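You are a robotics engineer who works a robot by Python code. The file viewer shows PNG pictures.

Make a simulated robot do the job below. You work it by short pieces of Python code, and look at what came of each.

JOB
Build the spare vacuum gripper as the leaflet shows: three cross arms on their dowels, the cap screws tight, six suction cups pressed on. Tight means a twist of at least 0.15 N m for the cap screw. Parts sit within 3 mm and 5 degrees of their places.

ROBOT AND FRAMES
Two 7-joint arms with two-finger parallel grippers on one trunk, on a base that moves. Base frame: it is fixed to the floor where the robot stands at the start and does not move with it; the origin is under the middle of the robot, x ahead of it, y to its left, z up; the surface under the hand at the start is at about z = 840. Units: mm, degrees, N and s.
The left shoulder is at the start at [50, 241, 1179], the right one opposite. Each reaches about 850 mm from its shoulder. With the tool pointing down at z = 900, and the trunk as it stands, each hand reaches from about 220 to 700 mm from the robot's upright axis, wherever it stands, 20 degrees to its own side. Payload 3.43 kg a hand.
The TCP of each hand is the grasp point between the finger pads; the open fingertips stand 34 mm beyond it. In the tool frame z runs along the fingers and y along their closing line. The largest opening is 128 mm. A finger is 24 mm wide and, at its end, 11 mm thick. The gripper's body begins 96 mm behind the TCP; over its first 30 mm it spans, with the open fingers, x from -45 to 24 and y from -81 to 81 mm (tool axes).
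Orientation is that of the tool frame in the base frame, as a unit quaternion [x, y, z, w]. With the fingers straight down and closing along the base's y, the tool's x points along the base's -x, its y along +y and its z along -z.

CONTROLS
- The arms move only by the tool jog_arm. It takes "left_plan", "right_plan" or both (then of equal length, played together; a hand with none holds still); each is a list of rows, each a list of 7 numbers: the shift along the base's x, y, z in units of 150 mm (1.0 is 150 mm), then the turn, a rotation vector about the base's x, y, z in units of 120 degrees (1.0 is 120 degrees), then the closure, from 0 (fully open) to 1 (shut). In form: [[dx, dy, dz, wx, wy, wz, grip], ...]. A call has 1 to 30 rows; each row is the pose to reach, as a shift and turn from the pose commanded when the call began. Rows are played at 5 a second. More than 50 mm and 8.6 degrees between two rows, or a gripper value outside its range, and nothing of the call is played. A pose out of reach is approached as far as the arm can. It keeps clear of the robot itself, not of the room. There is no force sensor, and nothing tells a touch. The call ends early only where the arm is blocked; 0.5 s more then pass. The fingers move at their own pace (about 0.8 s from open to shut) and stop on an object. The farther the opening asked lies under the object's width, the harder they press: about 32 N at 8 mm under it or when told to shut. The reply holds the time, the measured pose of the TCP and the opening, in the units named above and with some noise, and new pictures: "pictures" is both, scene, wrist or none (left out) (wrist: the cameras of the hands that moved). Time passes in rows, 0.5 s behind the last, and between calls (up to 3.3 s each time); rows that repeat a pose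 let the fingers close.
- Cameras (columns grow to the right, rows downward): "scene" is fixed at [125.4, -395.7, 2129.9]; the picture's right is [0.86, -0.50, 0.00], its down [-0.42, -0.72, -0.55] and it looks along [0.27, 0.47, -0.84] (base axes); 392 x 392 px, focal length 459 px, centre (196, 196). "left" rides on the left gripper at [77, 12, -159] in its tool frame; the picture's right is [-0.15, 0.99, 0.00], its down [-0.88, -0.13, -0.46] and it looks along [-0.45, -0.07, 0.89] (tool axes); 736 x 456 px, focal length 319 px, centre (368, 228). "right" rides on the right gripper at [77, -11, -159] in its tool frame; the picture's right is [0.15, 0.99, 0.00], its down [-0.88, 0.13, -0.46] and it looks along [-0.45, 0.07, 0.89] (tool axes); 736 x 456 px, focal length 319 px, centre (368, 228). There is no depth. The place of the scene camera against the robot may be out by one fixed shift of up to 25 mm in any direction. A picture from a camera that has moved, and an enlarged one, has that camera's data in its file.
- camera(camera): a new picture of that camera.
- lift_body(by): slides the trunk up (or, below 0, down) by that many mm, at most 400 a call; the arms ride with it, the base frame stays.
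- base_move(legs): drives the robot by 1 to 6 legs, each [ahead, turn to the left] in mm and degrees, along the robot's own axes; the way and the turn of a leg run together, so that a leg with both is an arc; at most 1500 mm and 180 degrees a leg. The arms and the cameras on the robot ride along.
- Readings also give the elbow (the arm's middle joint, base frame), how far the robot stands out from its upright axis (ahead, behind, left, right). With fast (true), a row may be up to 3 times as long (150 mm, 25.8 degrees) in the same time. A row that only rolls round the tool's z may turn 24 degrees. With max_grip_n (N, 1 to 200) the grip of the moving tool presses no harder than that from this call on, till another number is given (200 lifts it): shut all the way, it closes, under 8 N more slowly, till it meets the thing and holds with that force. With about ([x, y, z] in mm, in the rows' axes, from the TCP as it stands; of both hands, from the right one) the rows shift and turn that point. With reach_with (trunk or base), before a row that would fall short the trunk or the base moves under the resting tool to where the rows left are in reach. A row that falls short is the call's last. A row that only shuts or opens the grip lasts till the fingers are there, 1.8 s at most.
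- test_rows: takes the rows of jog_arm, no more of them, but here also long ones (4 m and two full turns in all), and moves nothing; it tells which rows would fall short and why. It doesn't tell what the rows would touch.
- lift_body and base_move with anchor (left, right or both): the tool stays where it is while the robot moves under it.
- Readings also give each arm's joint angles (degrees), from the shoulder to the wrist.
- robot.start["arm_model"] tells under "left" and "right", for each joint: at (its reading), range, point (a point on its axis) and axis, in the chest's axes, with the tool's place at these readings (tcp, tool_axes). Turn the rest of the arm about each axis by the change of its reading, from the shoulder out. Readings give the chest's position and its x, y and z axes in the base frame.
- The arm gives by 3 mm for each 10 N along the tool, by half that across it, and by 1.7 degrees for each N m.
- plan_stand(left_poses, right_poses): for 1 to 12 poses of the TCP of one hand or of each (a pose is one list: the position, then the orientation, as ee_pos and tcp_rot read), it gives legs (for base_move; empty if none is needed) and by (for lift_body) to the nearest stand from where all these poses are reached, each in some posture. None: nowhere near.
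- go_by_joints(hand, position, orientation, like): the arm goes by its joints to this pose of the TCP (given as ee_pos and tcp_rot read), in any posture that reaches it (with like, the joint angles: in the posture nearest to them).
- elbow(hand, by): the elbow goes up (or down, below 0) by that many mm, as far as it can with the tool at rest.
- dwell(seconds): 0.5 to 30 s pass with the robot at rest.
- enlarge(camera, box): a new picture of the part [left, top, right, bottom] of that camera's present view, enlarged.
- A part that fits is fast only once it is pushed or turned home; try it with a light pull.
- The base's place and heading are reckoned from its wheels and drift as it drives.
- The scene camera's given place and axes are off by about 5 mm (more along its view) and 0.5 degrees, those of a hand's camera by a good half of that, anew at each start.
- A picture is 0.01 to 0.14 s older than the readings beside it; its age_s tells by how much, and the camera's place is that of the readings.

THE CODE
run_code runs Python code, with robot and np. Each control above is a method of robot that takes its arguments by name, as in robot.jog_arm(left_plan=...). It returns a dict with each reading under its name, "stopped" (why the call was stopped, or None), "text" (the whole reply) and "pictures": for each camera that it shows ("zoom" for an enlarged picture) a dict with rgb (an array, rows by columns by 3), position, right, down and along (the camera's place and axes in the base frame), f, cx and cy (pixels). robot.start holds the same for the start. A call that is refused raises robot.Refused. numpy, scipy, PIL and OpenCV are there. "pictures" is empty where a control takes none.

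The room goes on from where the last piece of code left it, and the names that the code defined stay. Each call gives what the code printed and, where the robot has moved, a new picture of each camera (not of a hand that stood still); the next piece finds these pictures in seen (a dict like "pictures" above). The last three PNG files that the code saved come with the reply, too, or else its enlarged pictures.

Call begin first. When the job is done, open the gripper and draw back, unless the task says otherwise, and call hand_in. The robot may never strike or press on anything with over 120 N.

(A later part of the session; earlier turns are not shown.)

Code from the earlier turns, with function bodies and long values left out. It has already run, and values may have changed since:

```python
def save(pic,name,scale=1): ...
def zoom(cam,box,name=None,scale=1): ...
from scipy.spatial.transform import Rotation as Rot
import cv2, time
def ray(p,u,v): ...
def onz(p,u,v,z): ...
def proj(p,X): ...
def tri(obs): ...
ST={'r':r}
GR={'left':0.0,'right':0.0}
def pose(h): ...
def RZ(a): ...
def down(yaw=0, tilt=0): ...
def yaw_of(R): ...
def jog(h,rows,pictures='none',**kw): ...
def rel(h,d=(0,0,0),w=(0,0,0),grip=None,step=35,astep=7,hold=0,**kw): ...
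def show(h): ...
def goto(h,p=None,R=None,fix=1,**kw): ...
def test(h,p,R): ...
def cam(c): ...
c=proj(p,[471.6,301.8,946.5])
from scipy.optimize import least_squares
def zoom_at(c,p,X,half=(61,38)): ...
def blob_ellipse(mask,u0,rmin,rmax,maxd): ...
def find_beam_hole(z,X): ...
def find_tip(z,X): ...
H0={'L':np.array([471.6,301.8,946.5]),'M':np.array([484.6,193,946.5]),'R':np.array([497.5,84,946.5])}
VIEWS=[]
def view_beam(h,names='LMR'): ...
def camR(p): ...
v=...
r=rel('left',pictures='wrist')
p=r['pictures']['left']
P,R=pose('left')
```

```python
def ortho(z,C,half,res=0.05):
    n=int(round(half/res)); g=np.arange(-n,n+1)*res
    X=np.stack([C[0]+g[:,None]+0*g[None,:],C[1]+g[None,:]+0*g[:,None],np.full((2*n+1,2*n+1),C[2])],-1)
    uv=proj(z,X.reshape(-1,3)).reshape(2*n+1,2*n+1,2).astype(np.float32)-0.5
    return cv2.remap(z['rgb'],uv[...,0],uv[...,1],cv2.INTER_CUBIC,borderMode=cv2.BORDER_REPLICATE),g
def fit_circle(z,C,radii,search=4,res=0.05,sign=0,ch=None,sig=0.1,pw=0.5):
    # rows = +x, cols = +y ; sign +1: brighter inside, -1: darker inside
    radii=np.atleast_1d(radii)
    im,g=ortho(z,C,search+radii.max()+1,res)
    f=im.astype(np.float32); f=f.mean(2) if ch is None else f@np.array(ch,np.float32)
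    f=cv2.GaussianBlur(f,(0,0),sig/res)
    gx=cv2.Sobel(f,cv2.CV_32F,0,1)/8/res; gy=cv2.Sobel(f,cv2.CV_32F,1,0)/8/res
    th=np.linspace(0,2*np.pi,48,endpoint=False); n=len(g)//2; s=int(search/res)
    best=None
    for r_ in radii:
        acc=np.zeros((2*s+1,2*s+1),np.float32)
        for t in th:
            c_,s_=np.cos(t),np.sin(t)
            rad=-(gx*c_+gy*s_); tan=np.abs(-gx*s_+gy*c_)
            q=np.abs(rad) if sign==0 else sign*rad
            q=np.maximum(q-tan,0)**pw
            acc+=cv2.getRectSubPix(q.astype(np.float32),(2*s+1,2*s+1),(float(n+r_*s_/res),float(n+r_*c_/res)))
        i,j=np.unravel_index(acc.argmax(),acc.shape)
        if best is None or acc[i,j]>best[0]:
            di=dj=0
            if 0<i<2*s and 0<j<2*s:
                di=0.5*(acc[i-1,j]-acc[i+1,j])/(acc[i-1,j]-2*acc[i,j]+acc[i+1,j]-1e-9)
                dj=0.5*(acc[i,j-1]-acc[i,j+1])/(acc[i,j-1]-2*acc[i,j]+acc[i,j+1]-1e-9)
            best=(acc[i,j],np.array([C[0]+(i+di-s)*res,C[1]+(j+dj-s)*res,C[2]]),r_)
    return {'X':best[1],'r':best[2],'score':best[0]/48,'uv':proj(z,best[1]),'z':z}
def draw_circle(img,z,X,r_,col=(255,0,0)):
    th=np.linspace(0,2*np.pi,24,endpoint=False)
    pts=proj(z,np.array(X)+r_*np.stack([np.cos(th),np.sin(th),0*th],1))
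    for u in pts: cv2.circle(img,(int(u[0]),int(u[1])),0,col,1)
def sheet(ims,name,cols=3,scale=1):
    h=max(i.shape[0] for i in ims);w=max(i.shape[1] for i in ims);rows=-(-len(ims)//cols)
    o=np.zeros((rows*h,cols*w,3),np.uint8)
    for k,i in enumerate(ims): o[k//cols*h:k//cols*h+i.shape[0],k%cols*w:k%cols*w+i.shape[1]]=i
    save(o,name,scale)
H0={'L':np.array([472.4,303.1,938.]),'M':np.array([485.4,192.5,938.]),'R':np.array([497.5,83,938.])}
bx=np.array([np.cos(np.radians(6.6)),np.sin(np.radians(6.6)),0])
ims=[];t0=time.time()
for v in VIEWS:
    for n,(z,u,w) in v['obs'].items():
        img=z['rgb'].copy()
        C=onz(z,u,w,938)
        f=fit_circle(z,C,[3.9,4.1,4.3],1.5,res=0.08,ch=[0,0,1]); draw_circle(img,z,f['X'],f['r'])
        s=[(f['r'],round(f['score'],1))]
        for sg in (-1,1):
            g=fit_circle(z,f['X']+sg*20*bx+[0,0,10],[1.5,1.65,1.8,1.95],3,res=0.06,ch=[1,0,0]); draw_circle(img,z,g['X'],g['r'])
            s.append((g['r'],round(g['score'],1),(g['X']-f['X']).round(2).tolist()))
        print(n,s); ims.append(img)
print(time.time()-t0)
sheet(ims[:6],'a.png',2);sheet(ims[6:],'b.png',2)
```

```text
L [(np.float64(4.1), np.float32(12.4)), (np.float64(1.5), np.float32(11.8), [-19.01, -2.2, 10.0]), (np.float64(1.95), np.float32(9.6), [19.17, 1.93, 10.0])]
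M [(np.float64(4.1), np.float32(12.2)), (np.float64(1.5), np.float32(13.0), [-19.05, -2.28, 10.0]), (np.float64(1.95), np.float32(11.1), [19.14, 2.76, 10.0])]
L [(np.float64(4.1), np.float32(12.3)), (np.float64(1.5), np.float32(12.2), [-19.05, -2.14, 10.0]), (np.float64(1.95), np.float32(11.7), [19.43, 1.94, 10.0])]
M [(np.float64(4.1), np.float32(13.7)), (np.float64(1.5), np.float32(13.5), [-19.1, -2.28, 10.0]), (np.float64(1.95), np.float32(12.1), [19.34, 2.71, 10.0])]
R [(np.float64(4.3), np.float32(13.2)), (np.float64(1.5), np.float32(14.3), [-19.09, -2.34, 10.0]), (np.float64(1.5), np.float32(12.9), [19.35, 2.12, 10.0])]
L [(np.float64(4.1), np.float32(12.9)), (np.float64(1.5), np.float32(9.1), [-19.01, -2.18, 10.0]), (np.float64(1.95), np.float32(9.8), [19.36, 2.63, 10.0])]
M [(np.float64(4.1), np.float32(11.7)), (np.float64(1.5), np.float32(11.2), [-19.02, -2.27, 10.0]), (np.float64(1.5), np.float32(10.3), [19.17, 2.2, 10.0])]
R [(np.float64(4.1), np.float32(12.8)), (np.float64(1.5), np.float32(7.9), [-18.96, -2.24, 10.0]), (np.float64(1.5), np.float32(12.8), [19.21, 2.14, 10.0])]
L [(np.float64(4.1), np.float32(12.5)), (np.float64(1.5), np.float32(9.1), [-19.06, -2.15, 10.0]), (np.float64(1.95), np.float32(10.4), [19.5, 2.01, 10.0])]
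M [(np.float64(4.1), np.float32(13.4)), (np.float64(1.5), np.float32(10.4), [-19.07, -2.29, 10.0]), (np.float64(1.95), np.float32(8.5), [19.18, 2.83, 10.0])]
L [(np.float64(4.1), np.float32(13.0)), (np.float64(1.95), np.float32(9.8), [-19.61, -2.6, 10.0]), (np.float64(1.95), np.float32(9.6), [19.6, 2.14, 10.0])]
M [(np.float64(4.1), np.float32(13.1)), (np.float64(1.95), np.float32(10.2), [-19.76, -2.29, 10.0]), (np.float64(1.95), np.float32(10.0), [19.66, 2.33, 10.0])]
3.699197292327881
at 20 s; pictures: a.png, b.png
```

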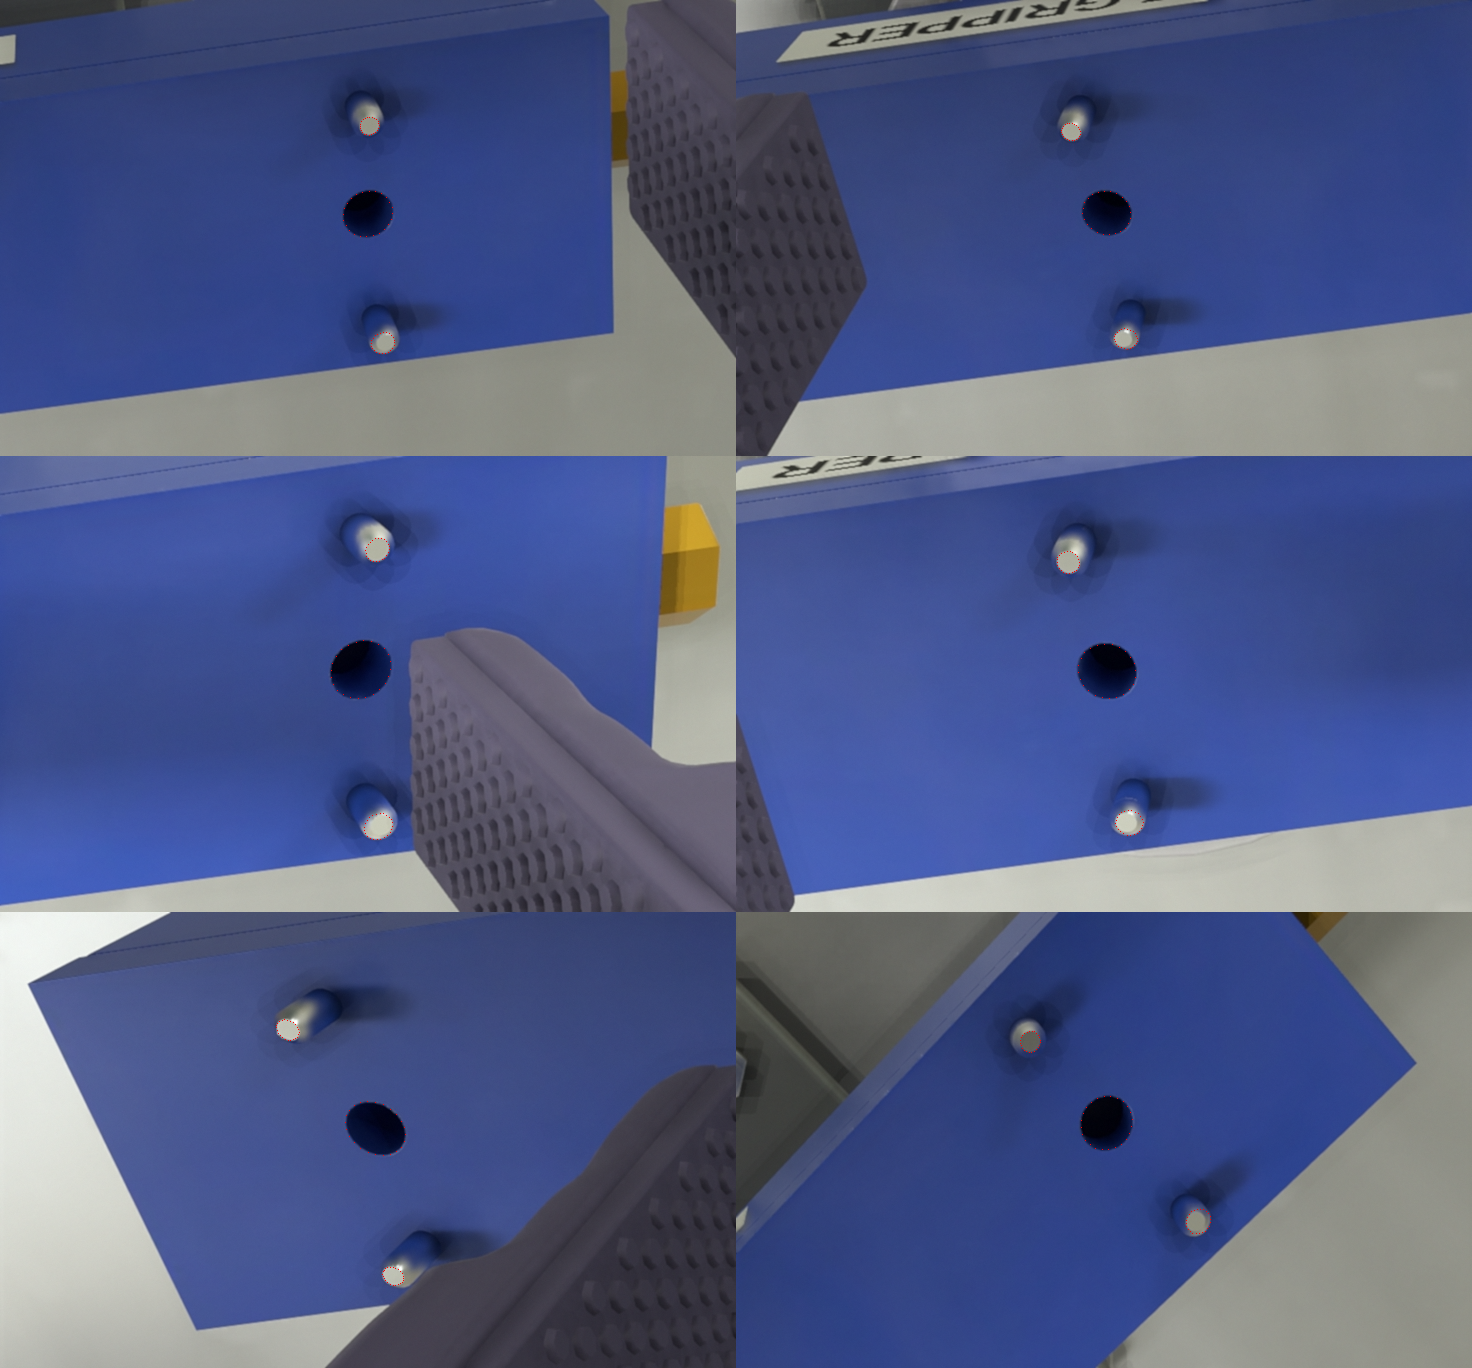

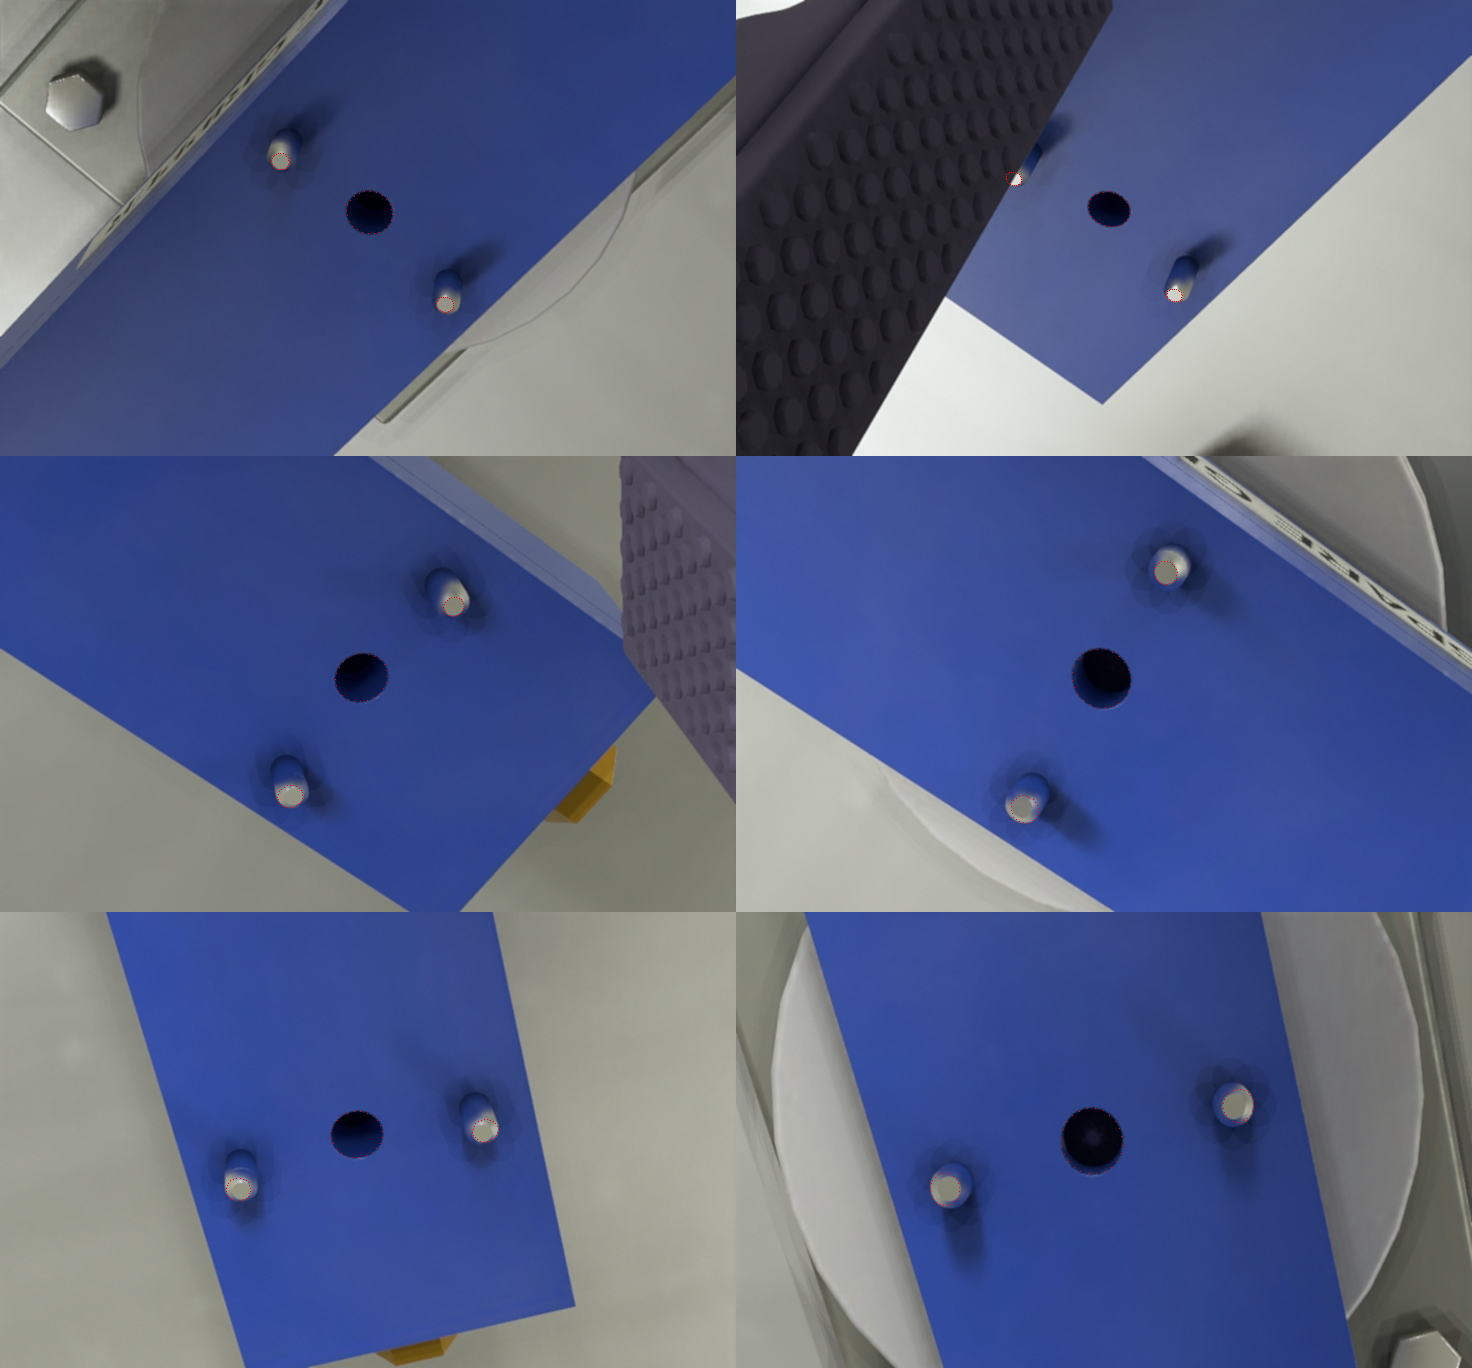

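```python
CMD={h:pose(h) for h in ('left','right')}
LOG={'left':[],'right':[]}
def jog(h,rows,pictures='none',**kw):
    r=robot.jog_arm(**{h+'_plan':[[float(x) for x in row] for row in rows]},pictures=pictures,**kw)
    ST['r']=r; GR[h]=rows[-1][6]
    if r['stopped']:
        print('STOPPED:',r['stopped']); CMD[h]=pose(h); LOG[h]=[]
    else:
        P,R=CMD[h]; W=Rot.from_rotvec(np.radians(np.array(rows[-1][3:6])*120)); d=np.array(rows[-1][:3])*150
        if 'about' in kw:
            a=np.array(kw['about'],float); d=d+a-W.apply(a)
        CMD[h]=(P+d,W*R)
        Pm,Rm=pose(h); LOG[h].append(np.r_[Pm-CMD[h][0],np.degrees((Rm*CMD[h][1].inv()).as_rotvec())])
    return r
def go(h,p=None,R=None,**kw):
    P,Rc=CMD[h]
    d=np.zeros(3) if p is None else np.array(p,float)-P
    w=np.zeros(3) if R is None else np.degrees((R*Rc.inv()).as_rotvec())
    return rel(h,d,w,**kw)
def err(h): return LOG[h][-1] if LOG[h] else None
def view_beam(h,names='LMR',keep=True):
    p=cam(h); out={'h':h,'p':p,'pose':pose(h),'cmd':CMD[h],'obs':{},'z':{},'J':ST['r'][h+'_joint angles']}
    for n in names:
        u=proj(p,H0[n])
        if not(20<u[0]<716 and 20<u[1]<330): continue
        z=zoom_at(h,p,H0[n]); e=find_beam_hole(z,H0[n]); out['z'][n]=z
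        if e is None: continue
        f=fit_circle(z,onz(z,*e[1],H0[n][2]),[4.0,4.15,4.3],1.5,res=0.08,ch=[0,0,1])
        if f['score']<9: continue
        out['obs'][n]=(z,*f['uv'])
        for sg,nm in ((-1,'-'),(1,'+')):
            g=fit_circle(z,f['X']+sg*19.1*bx+[0,0,10],[1.5],0.7,res=0.05,ch=[1,0,0])
            if g['score']>7.5: out['obs'][n+nm]=(z,*g['uv'])
    if keep: VIEWS.append(out)
    return out
OLD=VIEWS; VIEWS=[]
H0={k:v+[0,0,2] for k,v in H0.items()}
for P,yw,tl in [((490,230,1060),90,0),((490,280,1060),120,0),((490,270,1030),60,0),((480,240,1060),30,0),((470,230,1030),6.7,0),((472,303,1010),6.7,0),((485,193,1010),6.7,0),((470,230,1060),6.7,-15),((440,230,1060),6.7,15),((470,250,1080),-25,0),((450,250,1120),6.7,0)]:
    r=go('left',P,down(yw,tl),hold=1); print(P,yw,tl,err('left'),ST['r']['left_joint angles'],ST['r']['chest position'])
    v=view_beam('left'); print('   ',list(v['obs']))
```

```text
(490, 230, 1060) 90 0 [-0.1  -0.5  -0.9   0.08  0.08  0.  ] [-48.2, 144.2, 50.3, 91.2, -56.9, 79.1, -49.6] [-0.7, 0.5, 1177.5]
    ['L', 'L-', 'L+', 'M', 'M-', 'M+']
(490, 280, 1060) 120 0 [-0.7   0.7  -0.6   0.14 -0.21  0.41] [-44.5, 139.9, 43.8, 91.2, -56.7, 78.4, -26.1] [-1.0, -0.9, 1180.5]
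    ['L', 'L-', 'L+', 'M', 'M-', 'M+']
(490, 270, 1030) 60 0 [-0.7   2.2   0.8  -0.14 -0.21  0.16] [-51.9, 137.3, 50.8, 93.2, -63.2, 78.3, -81.7] [-0.9, -0.8, 1180.5]
    ['L', 'L-', 'L+', 'M', 'M-', 'M+']
(480, 240, 1060) 30 0 [-0.9   1.7  -0.4  -0.1  -0.5   0.13] [-51.4, 138.8, 56.9, 94.3, -62.5, 82.8, -106.7] [0.3, 0.4, 1179.2]
    ['L', 'L-', 'L+', 'M', 'M-', 'M+', 'R', 'R-', 'R+']
(470, 230, 1030) 6.7 0 [ 1.    1.3  -0.8  -0.11 -0.12  0.3 ] [-55.7, 137.7, 58.9, 98.5, -66.3, 80.6, -125.6] [0.3, 0.7, 1179.7]
    ['L', 'L-', 'L+', 'M', 'M-', 'M+', 'R', 'R-', 'R+']
(472, 303, 1010) 6.7 0 [-0.1   1.   -0.4  -0.11 -0.01  0.3 ] [-53.6, 129.3, 51.9, 97.9, -68.8, 79.2, -135.4] [0.1, -1.0, 1181.2]
    ['L', 'L-', 'L+', 'M', 'M-', 'R', 'R-', 'R+']
(485, 193, 1010) 6.7 0 [ 0.3   0.8   0.   -0.11 -0.01  0.3 ] [-56.8, 146.0, 55.2, 94.8, -63.4, 74.7, -124.2] [0.1, -0.8, 1181.2]
    ['L', 'L-', 'M', 'M-', 'M+', 'R', 'R-']
(470, 230, 1060) 6.7 -15 [ 0.8  -0.2  -0.2  -0.29  0.17 -0.07] [-57.8, 145.7, 58.0, 79.6, -51.3, 94.6, -137.4] [-0.4, 1.2, 1179.0]
    ['L', 'L-', 'L+', 'M', 'M-', 'M+']
(440, 230, 1060) 6.7 15 [ 0.2   0.2  -0.2  -0.46  0.01  0.29] [-41.9, 131.2, 54.2, 118.3, -75.9, 73.3, -112.6] [0.5, 0.2, 1177.5]
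    ['L', 'L-', 'L+', 'M', 'M-', 'M+', 'R', 'R-', 'R+']
(470, 250, 1080) -25 0 [ 0.   -0.3   0.   -0.31  0.19  0.04] [-49.5, 136.9, 58.2, 94.6, -61.5, 86.5, -162.6] [0.3, 0.2, 1177.5]
    ['L', 'L-', 'L+', 'M', 'M-', 'M+']
(450, 250, 1120) 6.7 0 [-0.7   0.2   0.3  -0.23 -0.01  0.07] [-41.7, 137.0, 55.8, 96.0, -56.7, 89.4, -130.9] [0.5, 0.3, 1177.5]
    ['L', 'L-', 'L+', 'M', 'M-', 'M+', 'R', 'R-', 'R+']
at 36 s; pictures: scene, left, 109_zoom.png, 110_zoom.png, 111_zoom.png
```

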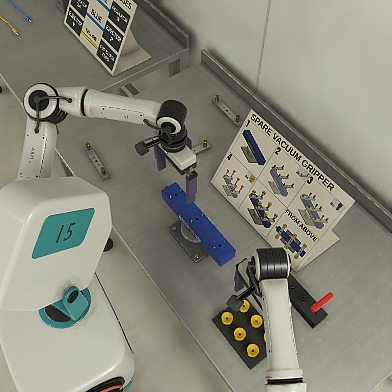

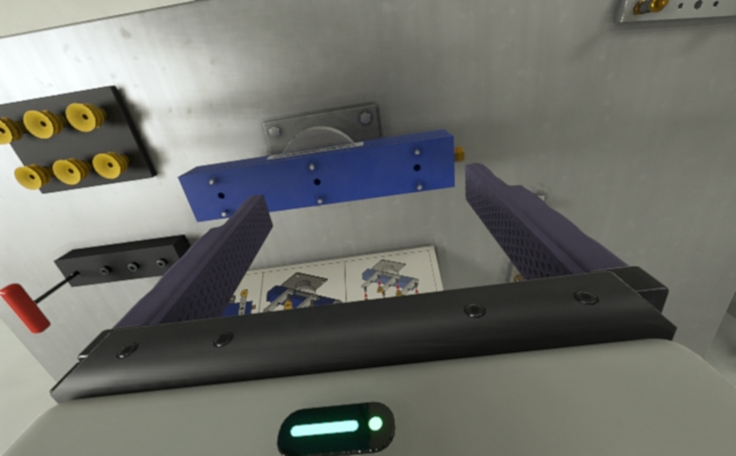

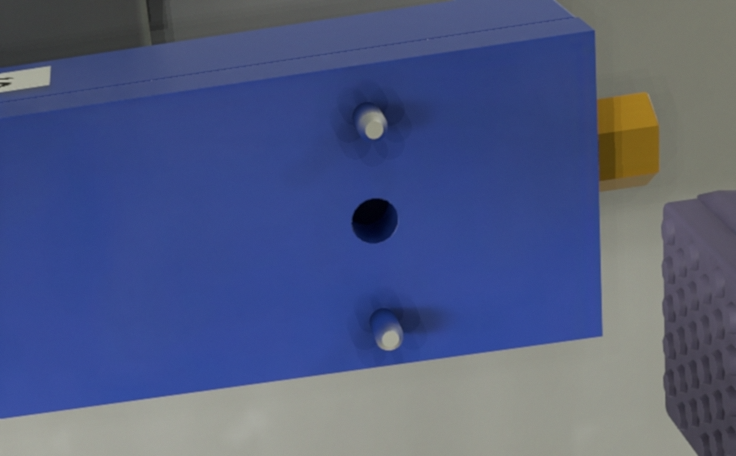

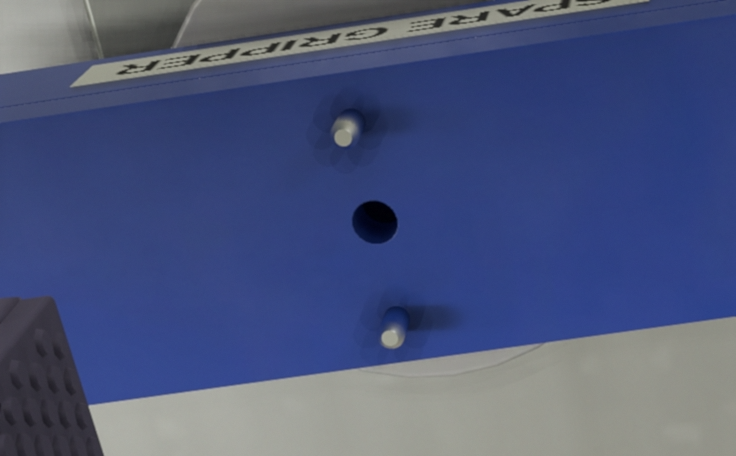

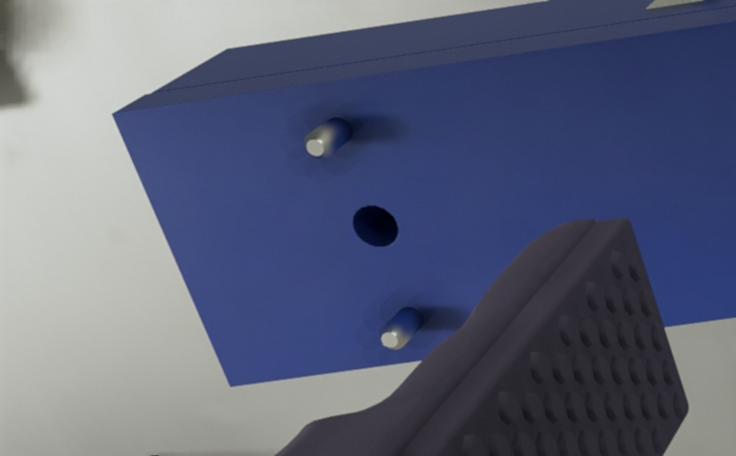

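```python
def beam_pts(b):
    # b: x,y,z,yaw,pitch(110),dowel half spacing,dowel height
    ex=np.array([np.cos(np.radians(b[3])),np.sin(np.radians(b[3])),0]);ey=np.array([-ex[1],ex[0],0]);o={}
    for n,k in (('L',1),('M',0),('R',-1)):
        c=np.array(b[:3])+k*b[4]*ey;o[n]=c;o[n+'-']=c-b[5]*ex+[0,0,b[6]];o[n+'+']=c+b[5]*ex+[0,0,b[6]]
    return o
def nrm(o): z,u,v=o; return np.array([(u-z['cx'])/z['f'],(v-z['cy'])/z['f']])
def mount0(vs):
    t=np.mean([v['cmd'][1].inv().apply(v['p']['position']-v['cmd'][0]) for v in vs],0)
    R=Rot.concatenate([v['cmd'][1].inv()*Rot.from_matrix(camR(v['p'])) for v in vs]).mean()
    return t,R
def solve(vs,key,free=False,fs=False,Bfix=None):
    t0_,Rm=mount0(vs)
    def res(x):
        pts=beam_pts(x[:7] if Bfix is None else np.r_[x[:4],Bfix]);t=x[7:10];Rc=Rm*Rot.from_rotvec(np.radians(x[10:13]));out=[]
        Roff=Rot.from_rotvec(np.radians(x[13:16]))
        for i,v in enumerate(vs):
            P,R=v[key]
            if key=='cmd': R=R*Rot.identity()
            if free:
                e=x[17+6*i:23+6*i];P=P+e[:3];R=Rot.from_rotvec(np.radians(e[3:]))*R
                out+=list(e[:3]/0.5*0.05)+list(e[3:]/0.15*0.05)
            C=P+R.apply(t);Rw=R*Rc
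            for n,o in v['obs'].items():
                q=Rw.inv().apply(pts[n]-C)
                out+=list((q[:2]/q[2]*(1+x[16])-nrm(o))*q[2])
        out+=list(x[13:16])+[x[16]*(0.01 if fs else 1e4)]
        if Bfix is not None: out+=list(x[4:7]-Bfix)
        return np.array(out)
    x0=np.r_[485.4,192.5,940,6.6,110,19,10,t0_,0,0,0,0,0,0,0,np.zeros(6*len(vs) if free else 0)]
    s=least_squares(res,x0,loss='soft_l1',f_scale=0.3 if not free else 0.1)
    return s,Rm*Rot.from_rotvec(np.radians(s.x[10:13]))
vs=VIEWS
print(mount0(vs)[0])
for key in ('cmd','pose'):
    s,Rc=solve(vs,key); print(key,s.x[:17],'rms',np.sqrt(np.mean(s.fun**2)))
s,Rc=solve(vs,'cmd',True); print(s.x[:17],np.sqrt(np.mean(s.fun**2))); print(s.x[17:].reshape(-1,6))
s,Rc=solve(vs,'cmd',True,True); print(s.x[:17],s.x[16]*100,np.sqrt(np.mean(s.fun**2))); print(s.x[17:].reshape(-1,6))
```

```text
[  77.83   12.61 -157.2 ]
cmd [ 485.85  194.83  946.82    6.32  109.45   18.84    9.98   74.86   13.9  -160.05    0.03   -0.14    0.38   -0.      0.      0.     -0.  ] rms 0.39007986798012034
pose [ 486.03  194.68  945.65    6.7   110.22   19.1     9.96   78.28   10.93 -161.31   -0.34    0.53    0.46    0.      0.      0.      0.  ] rms 0.5023935115560882
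[ 485.91  195.05  946.29    6.4   109.4    18.86   10.03   74.56   13.48 -159.99    0.11   -0.04    0.39    0.      0.     -0.      0.  ] 0.06623724102994058
[[-0.15 -0.13  0.3  -0.02  0.05 -0.15]
 [ 0.18  0.03  0.2   0.06 -0.09  0.1 ]
 [-0.11 -0.01  0.15  0.05 -0.02 -0.07]
 [ 0.21  0.39  0.39  0.02 -0.22  0.03]
 [-0.13  0.34 -0.06  0.1  -0.    0.13]
 [-0.35  0.1  -0.28  0.    0.01  0.11]
 [-0.2   0.17 -0.16  0.16  0.05  0.14]
 [ 0.38 -0.2   0.35 -0.05 -0.01 -0.32]
 [ 0.36 -0.19 -0.31 -0.23  0.02  0.12]
 [-0.18 -0.42 -0.32  0.03  0.09 -0.17]
 [ 0.03 -0.06 -0.26  0.03  0.04 -0.06]]
[ 485.91  195.06  946.29    6.4   109.4    18.86   10.03   74.57   13.48 -159.99    0.11   -0.04    0.39    0.     -0.     -0.      0.  ] 0.006083997584669032 0.06624632177444884
[[-0.15 -0.13  0.3  -0.02  0.05 -0.15]
 [ 0.18  0.03  0.19  0.06 -0.09  0.1 ]
 [-0.11 -0.01  0.15  0.05 -0.02 -0.07]
 [ 0.21  0.39  0.39  0.02 -0.22  0.03]
 [-0.13  0.34 -0.06  0.1  -0.    0.13]
 [-0.34  0.09 -0.28  0.    0.01  0.11]
 [-0.2   0.18 -0.16  0.16  0.05  0.14]
 [ 0.38 -0.2   0.35 -0.05 -0.01 -0.32]
 [ 0.36 -0.19 -0.31 -0.23  0.02  0.12]
 [-0.18 -0.42 -0.32  0.03  0.09 -0.17]
 [ 0.03 -0.06 -0.26  0.03  0.04 -0.06]]
at 36 s; pictures: none, as the robot has not moved
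```

```python
H0={k:beam_pts([485.9,195,946,6.4,110,19,10])[k] for k in 'LMR'}
for P,yws in [((479,250,1075),(-25,20,65,110,155,200)),((473,304,1005),(200,155,110,65,20,-15))]:
    for yw in yws:
        r=go('left',P,down(yw),hold=1); 
        v=view_beam('left'); print(P,yw,err('left'),ST['r']['left_joint angles'],list(v['obs']))
        if r['stopped']: break
vs=VIEWS
for key in ('cmd','pose'):
    s,Rc=solve(vs,key); print(key,s.x[:17],'rms',np.sqrt(np.mean(s.fun**2)))
s,Rc=solve(vs,'cmd',True); print(s.x[:17],np.sqrt(np.mean(s.fun**2))); print(s.x[17:].reshape(-1,6))
s,Rc=solve(vs,'cmd',True,Bfix=np.array([110,19,10.])); print(s.x[:17],np.sqrt(np.mean(s.fun**2)))
```

```text
(479, 250, 1075) -25 [ 1.1   0.   -0.3  -0.34  0.07  0.04] [-51.3, 137.4, 59.0, 93.0, -62.4, 86.2, -163.2] ['L', 'L-', 'M', 'M-', 'M+']
(479, 250, 1075) 20 [ 1.1   0.5  -0.8  -0.09 -0.13  0.39] [-47.2, 139.4, 52.7, 93.3, -59.1, 82.8, -119.5] ['L', 'L-', 'L+', 'M', 'M-', 'M+', 'R', 'R-', 'R+']
(479, 250, 1075) 65 [ 1.    0.3  -0.3   0.06 -0.1   0.5 ] [-43.1, 142.3, 46.0, 93.2, -54.8, 79.3, -76.7] ['L', 'L-', 'L+', 'M', 'M-']
(479, 250, 1075) 110 [ 1.1   0.5  -0.3   0.19 -0.13  0.46] [-43.6, 141.8, 47.0, 93.2, -55.5, 79.9, -31.4] ['L', 'L-', 'L+', 'M', 'M-', 'M+']
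(479, 250, 1075) 155 [ 1.6   0.5  -0.3   0.11 -0.02  0.51] [-44.0, 141.7, 47.5, 93.0, -55.8, 80.2, 13.7] ['L', 'L+', 'M', 'M-', 'M+']
(479, 250, 1075) 200 [ 1.6   0.3  -0.3  -0.02  0.11  0.04] [-44.4, 141.5, 48.2, 92.8, -56.0, 80.7, 58.6] ['L', 'L+', 'M', 'M-', 'M+', 'R', 'R-', 'R+']
(473, 304, 1005) 200 [-0.4   0.6  -0.2  -0.13  0.09  0.04] [-48.4, 133.3, 42.5, 97.5, -63.8, 73.7, 55.3] ['L', 'L-', 'L+']
(473, 304, 1005) 155 [-0.6   1.3  -0.5   0.09 -0.14  0.04] [-51.8, 130.8, 48.4, 97.7, -67.4, 77.0, 11.9] ['L', 'L-', 'L+', 'M', 'M-', 'M+']
(473, 304, 1005) 110 [-0.2   1.2  -0.8   0.15 -0.38 -0.05] [-52.0, 130.5, 48.9, 97.8, -67.7, 77.3, -32.9] ['L', 'L-', 'L+']
(473, 304, 1005) 65 [ 0.8  -0.2  -0.6  -0.26 -0.44  0.25] [-52.3, 130.1, 49.3, 97.9, -67.9, 77.2, -77.8] ['L', 'L-', 'L+', 'M', 'M-', 'M+']
(473, 304, 1005) 20 [ 0.9  -0.3  -0.2  -0.45 -0.08  0.04] [-52.9, 129.8, 50.0, 97.6, -68.0, 77.6, -122.9] ['L', 'L-', 'L+', 'M', 'M-', 'M+']
(473, 304, 1005) -15 [ 0.5   0.   -0.9  -0.55  0.19  0.07] [-52.6, 130.1, 49.6, 97.5, -67.6, 77.6, -158.1] ['L', 'L-', 'L+']
cmd [ 486.03  194.73  946.69    6.57  109.7    18.88   10.01   74.96   12.97 -160.95    0.13    0.1     0.18    0.      0.      0.     -0.  ] rms 0.39648977149609954
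pose [ 486.85  195.12  946.15    7.04  109.77   19.      9.95   77.18   13.01 -160.15   -0.32    0.24    0.08    0.      0.      0.      0.  ] rms 0.6317331412328904
[ 486.07  194.87  946.23    6.59  109.56   18.89   10.03   74.79   13.08 -160.33    0.14    0.07    0.18   -0.     -0.     -0.      0.  ] 0.057258579633013444
[[-0.29 -0.21  0.29 -0.03  0.07 -0.2 ]
 [-0.08 -0.07  0.17  0.04 -0.05  0.06]
 [-0.34  0.04  0.09  0.06 -0.   -0.11]
 [ 0.13  0.42  0.38  0.03 -0.21 -0.02]
 [-0.12  0.32 -0.12  0.13  0.    0.09]
 [-0.57  0.2  -0.37  0.03  0.02  0.06]
 [-0.05  0.16 -0.25  0.18  0.04  0.09]
 [ 0.37 -0.26  0.32 -0.07 -0.01 -0.36]
 [ 0.35 -0.29 -0.33 -0.15  0.02  0.09]
 [-0.14 -0.42 -0.31  0.04  0.08 -0.22]
 [-0.05 -0.1  -0.2   0.05  0.05 -0.11]
 [-0.02 -0.42  0.17 -0.07 -0.01 -0.21]
 [-0.02  0.2  -0.28  0.05 -0.05  0.17]
 [-0.28  0.06  0.07  0.08  0.03  0.07]
 [-0.21  0.37  0.07  0.05  0.    0.21]
 [ 0.21  0.22  0.07  0.02 -0.05  0.16]
 [ 0.25  0.29  0.02 -0.12 -0.08  0.01]
 [ 0.01 -0.69 -1.69  0.08  0.02  0.37]
 [ 0.02  0.11  0.61 -0.12 -0.11 -0.14]
 [ 0.49 -0.03  0.32  0.02 -0.03 -0.1 ]
 [ 0.22 -0.09  0.14  0.02 -0.12 -0.02]
 [ 0.3  -0.06  0.49 -0.21 -0.05  0.04]
 [-0.18  0.12 -0.38  0.    0.03  0.03]]
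[ 486.15  194.55  946.12    6.59  110.     19.     10.     75.53   13.07 -161.15    0.05    0.08    0.19   -0.     -0.     -0.      0.  ] 0.05785227568791954
at 56 s; pictures: scene, left, 164_zoom.png, 165_zoom.png, 166_zoom.png
```

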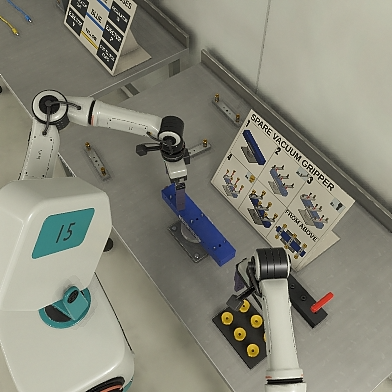

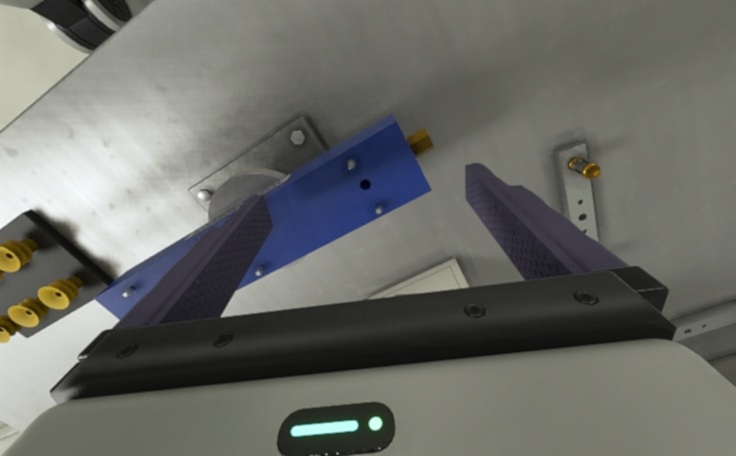

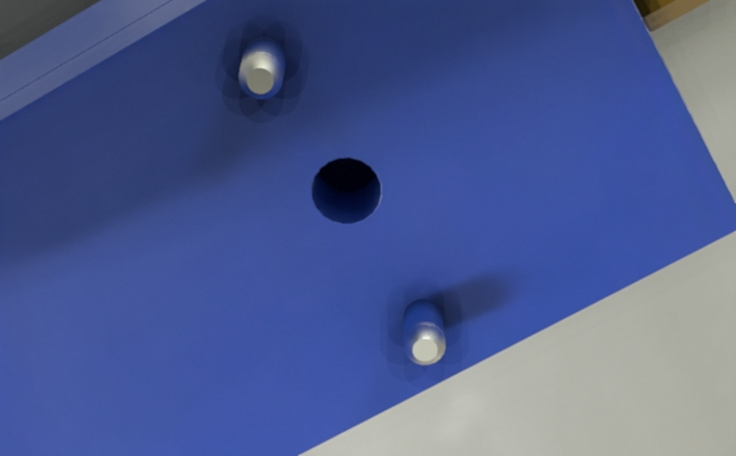

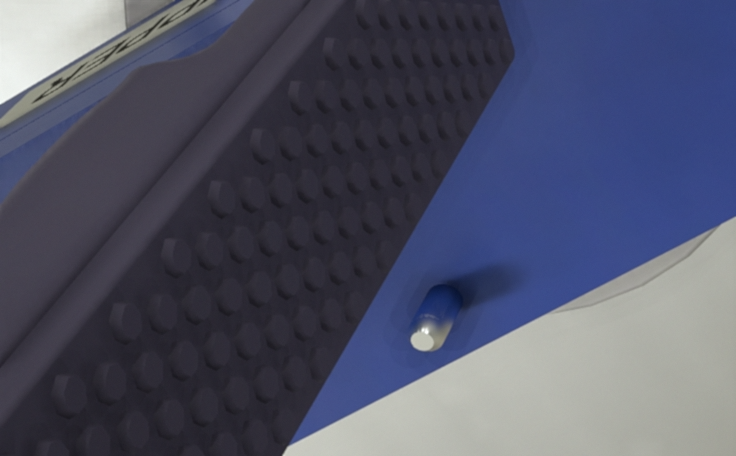

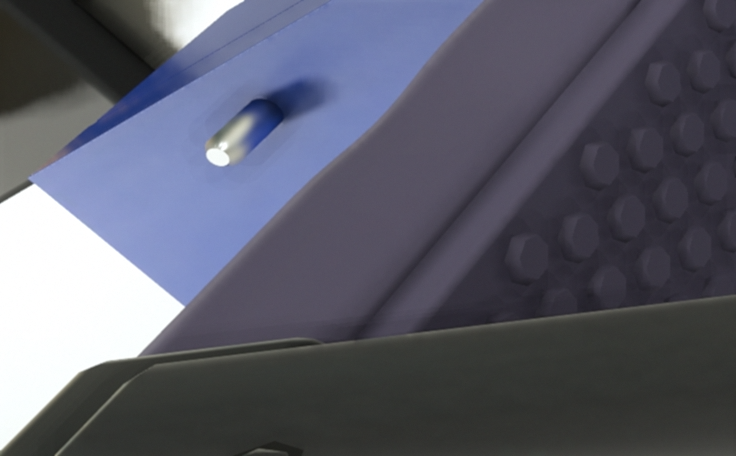

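```python
def recenter(h,vs=None):
    m=np.mean(LOG[h],0); W=Rot.from_rotvec(np.radians(m[3:]))
    CMD[h]=(CMD[h][0]+m[:3],W*CMD[h][1])
    for v in (vs or []):
        if v['h']==h: v['cmd']=(v['cmd'][0]+m[:3],W*v['cmd'][1])
    LOG[h]=[e-m for e in LOG[h]]; return m
print(recenter('left',VIEWS), np.std(LOG['left'],0))
VL=[v for v in VIEWS if len(v['obs'])>=5]
s,Rc=solve(VL,'cmd',True); print(s.x[:17],np.sqrt(np.mean(s.fun**2)))
s,Rc=solve(VL,'cmd',True,Bfix=np.array([110,19,10.])); print(s.x[:17],np.sqrt(np.mean(s.fun**2)))
MOUNT={'left':(s.x[7:10].copy(),Rc)}; BEAM=s.x[:7].copy()
def fixp(p,h,PR=None):
    P,R=PR or CMD[h]; t,Rc=MOUNT[h]; M=(R*Rc).as_matrix(); q=dict(p)
    q.update(position=P+R.apply(t),right=M[:,0],down=M[:,1],along=M[:,2],PR=(P.copy(),R)); return q
def hcam(h): return fixp(cam(h),h)
def hzoom(h,X,half=(61,38),name=None,scale=1):
    base=fixp({'rgb':np.zeros((456,736,3),np.uint8),'f':318.7,'cx':368.,'cy':228.},h)
    z=fixp(zoom_at(h,base,X,half),h)
    if name: save(z,name,scale)
    return z
r=go('left',[473,304,1080],down(0))
r=go('left',[560,470,1060],down(20),hold=1); show('left')
pB1=hcam('left')
zoom('scene',[160,55,270,180],'a.png',2)
zoom('scene',[0,130,200,392],'b.png',2)
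```

```text
[ 0.33  0.51 -0.34 -0.13 -0.07  0.18] [0.77 0.68 0.39 0.21 0.19 0.18]
[ 486.49  195.18  945.72    6.58  109.65   18.91   10.03   74.85   12.97 -160.44    0.14    0.06    0.21    0.     -0.     -0.      0.  ] 0.05661357139360799
[ 486.56  194.93  945.65    6.57  110.     19.     10.     75.46   12.96 -161.08    0.06    0.07    0.22    0.      0.     -0.      0.  ] 0.05696189189747214
left [ 560.4  470.4 1060.7] yaw 19.9 toolz [-0.003, -0.005, -1.0] w 128.2 J [-59.4, 137.5, 46.6, 48.6, -59.3, 89.8, -162.6]
at 59 s; pictures: scene, left, a.png, b.png
```

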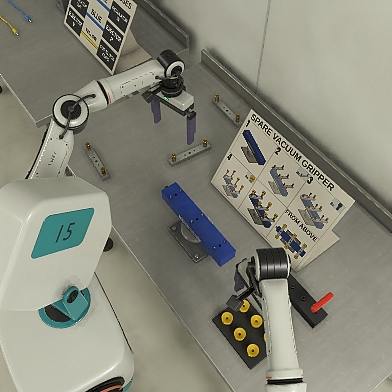

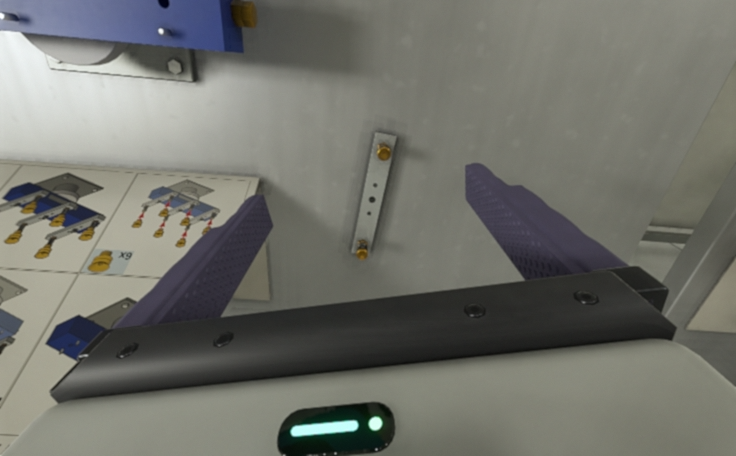

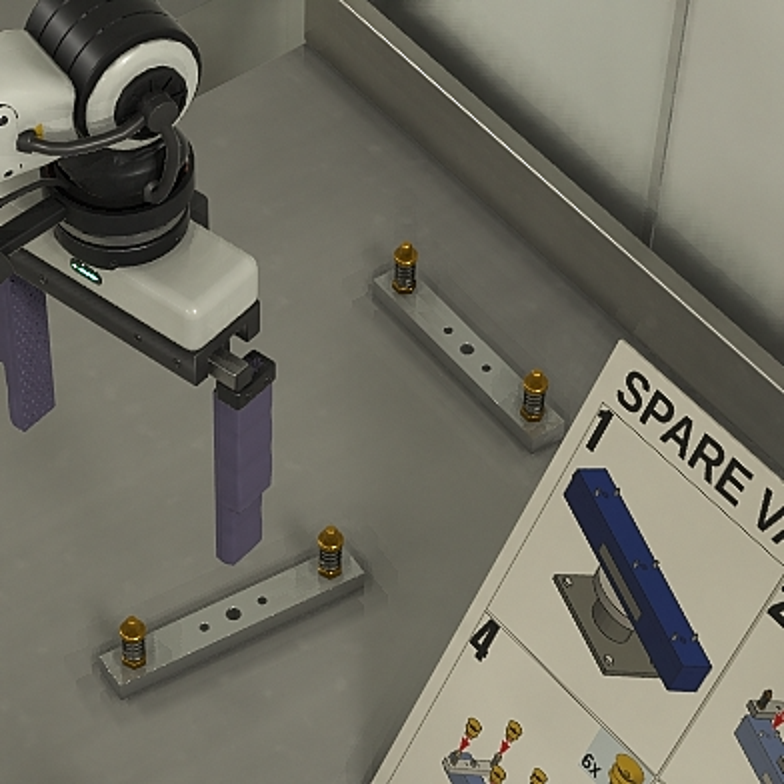

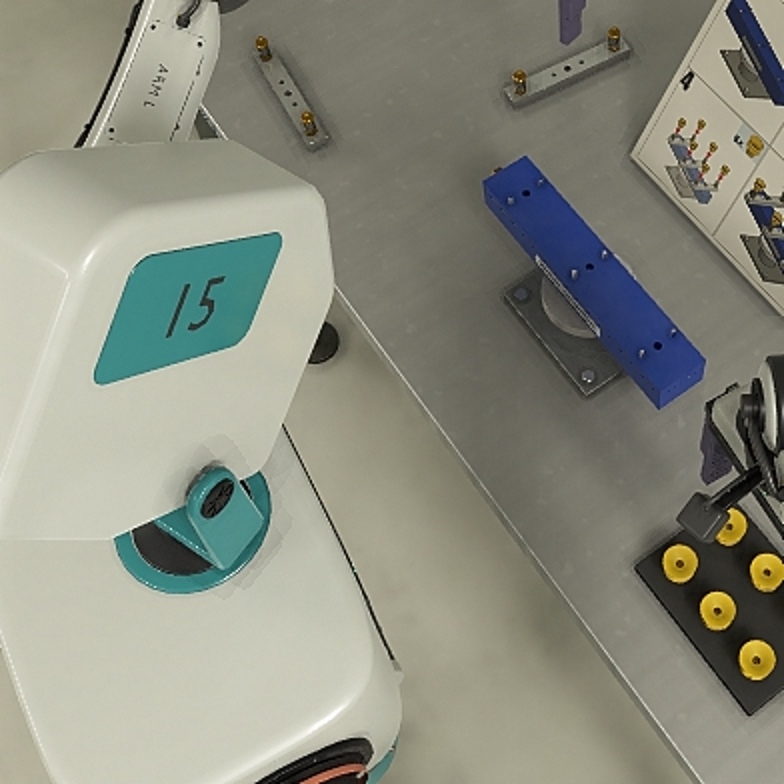

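```python
c=onz(pB1,372,199,852); print(c)
zB1=hzoom('left',c,(120,75),'a.png',1.5)
print(test('left',[610,485,960],down(20)))
r=go('left',[590,480,960],down(20),hold=1); show('left')
zB2=hzoom('left',c,(180,112),'b.png',1.5)
```

```text
[629.16 490.89 852.  ]
left hand would fall short: row 1 (row 1: joint 1, 2, 7 at its end (1 is at the shoulder); short by 44.0 mm and 0.0 degrees; another posture of the arm reaches the last pose; with reach_with the robot looks for a place from which the rows are in reach)
left [583.7 477.8 970.6] yaw 19.8 toolz [0.001, -0.006, -1.0] w 128.2 J [-67.1, 146.4, 23.4, 40.6, -35.3, 75.7, -172.3]
at 60 s; pictures: scene, left, a.png, b.png
```

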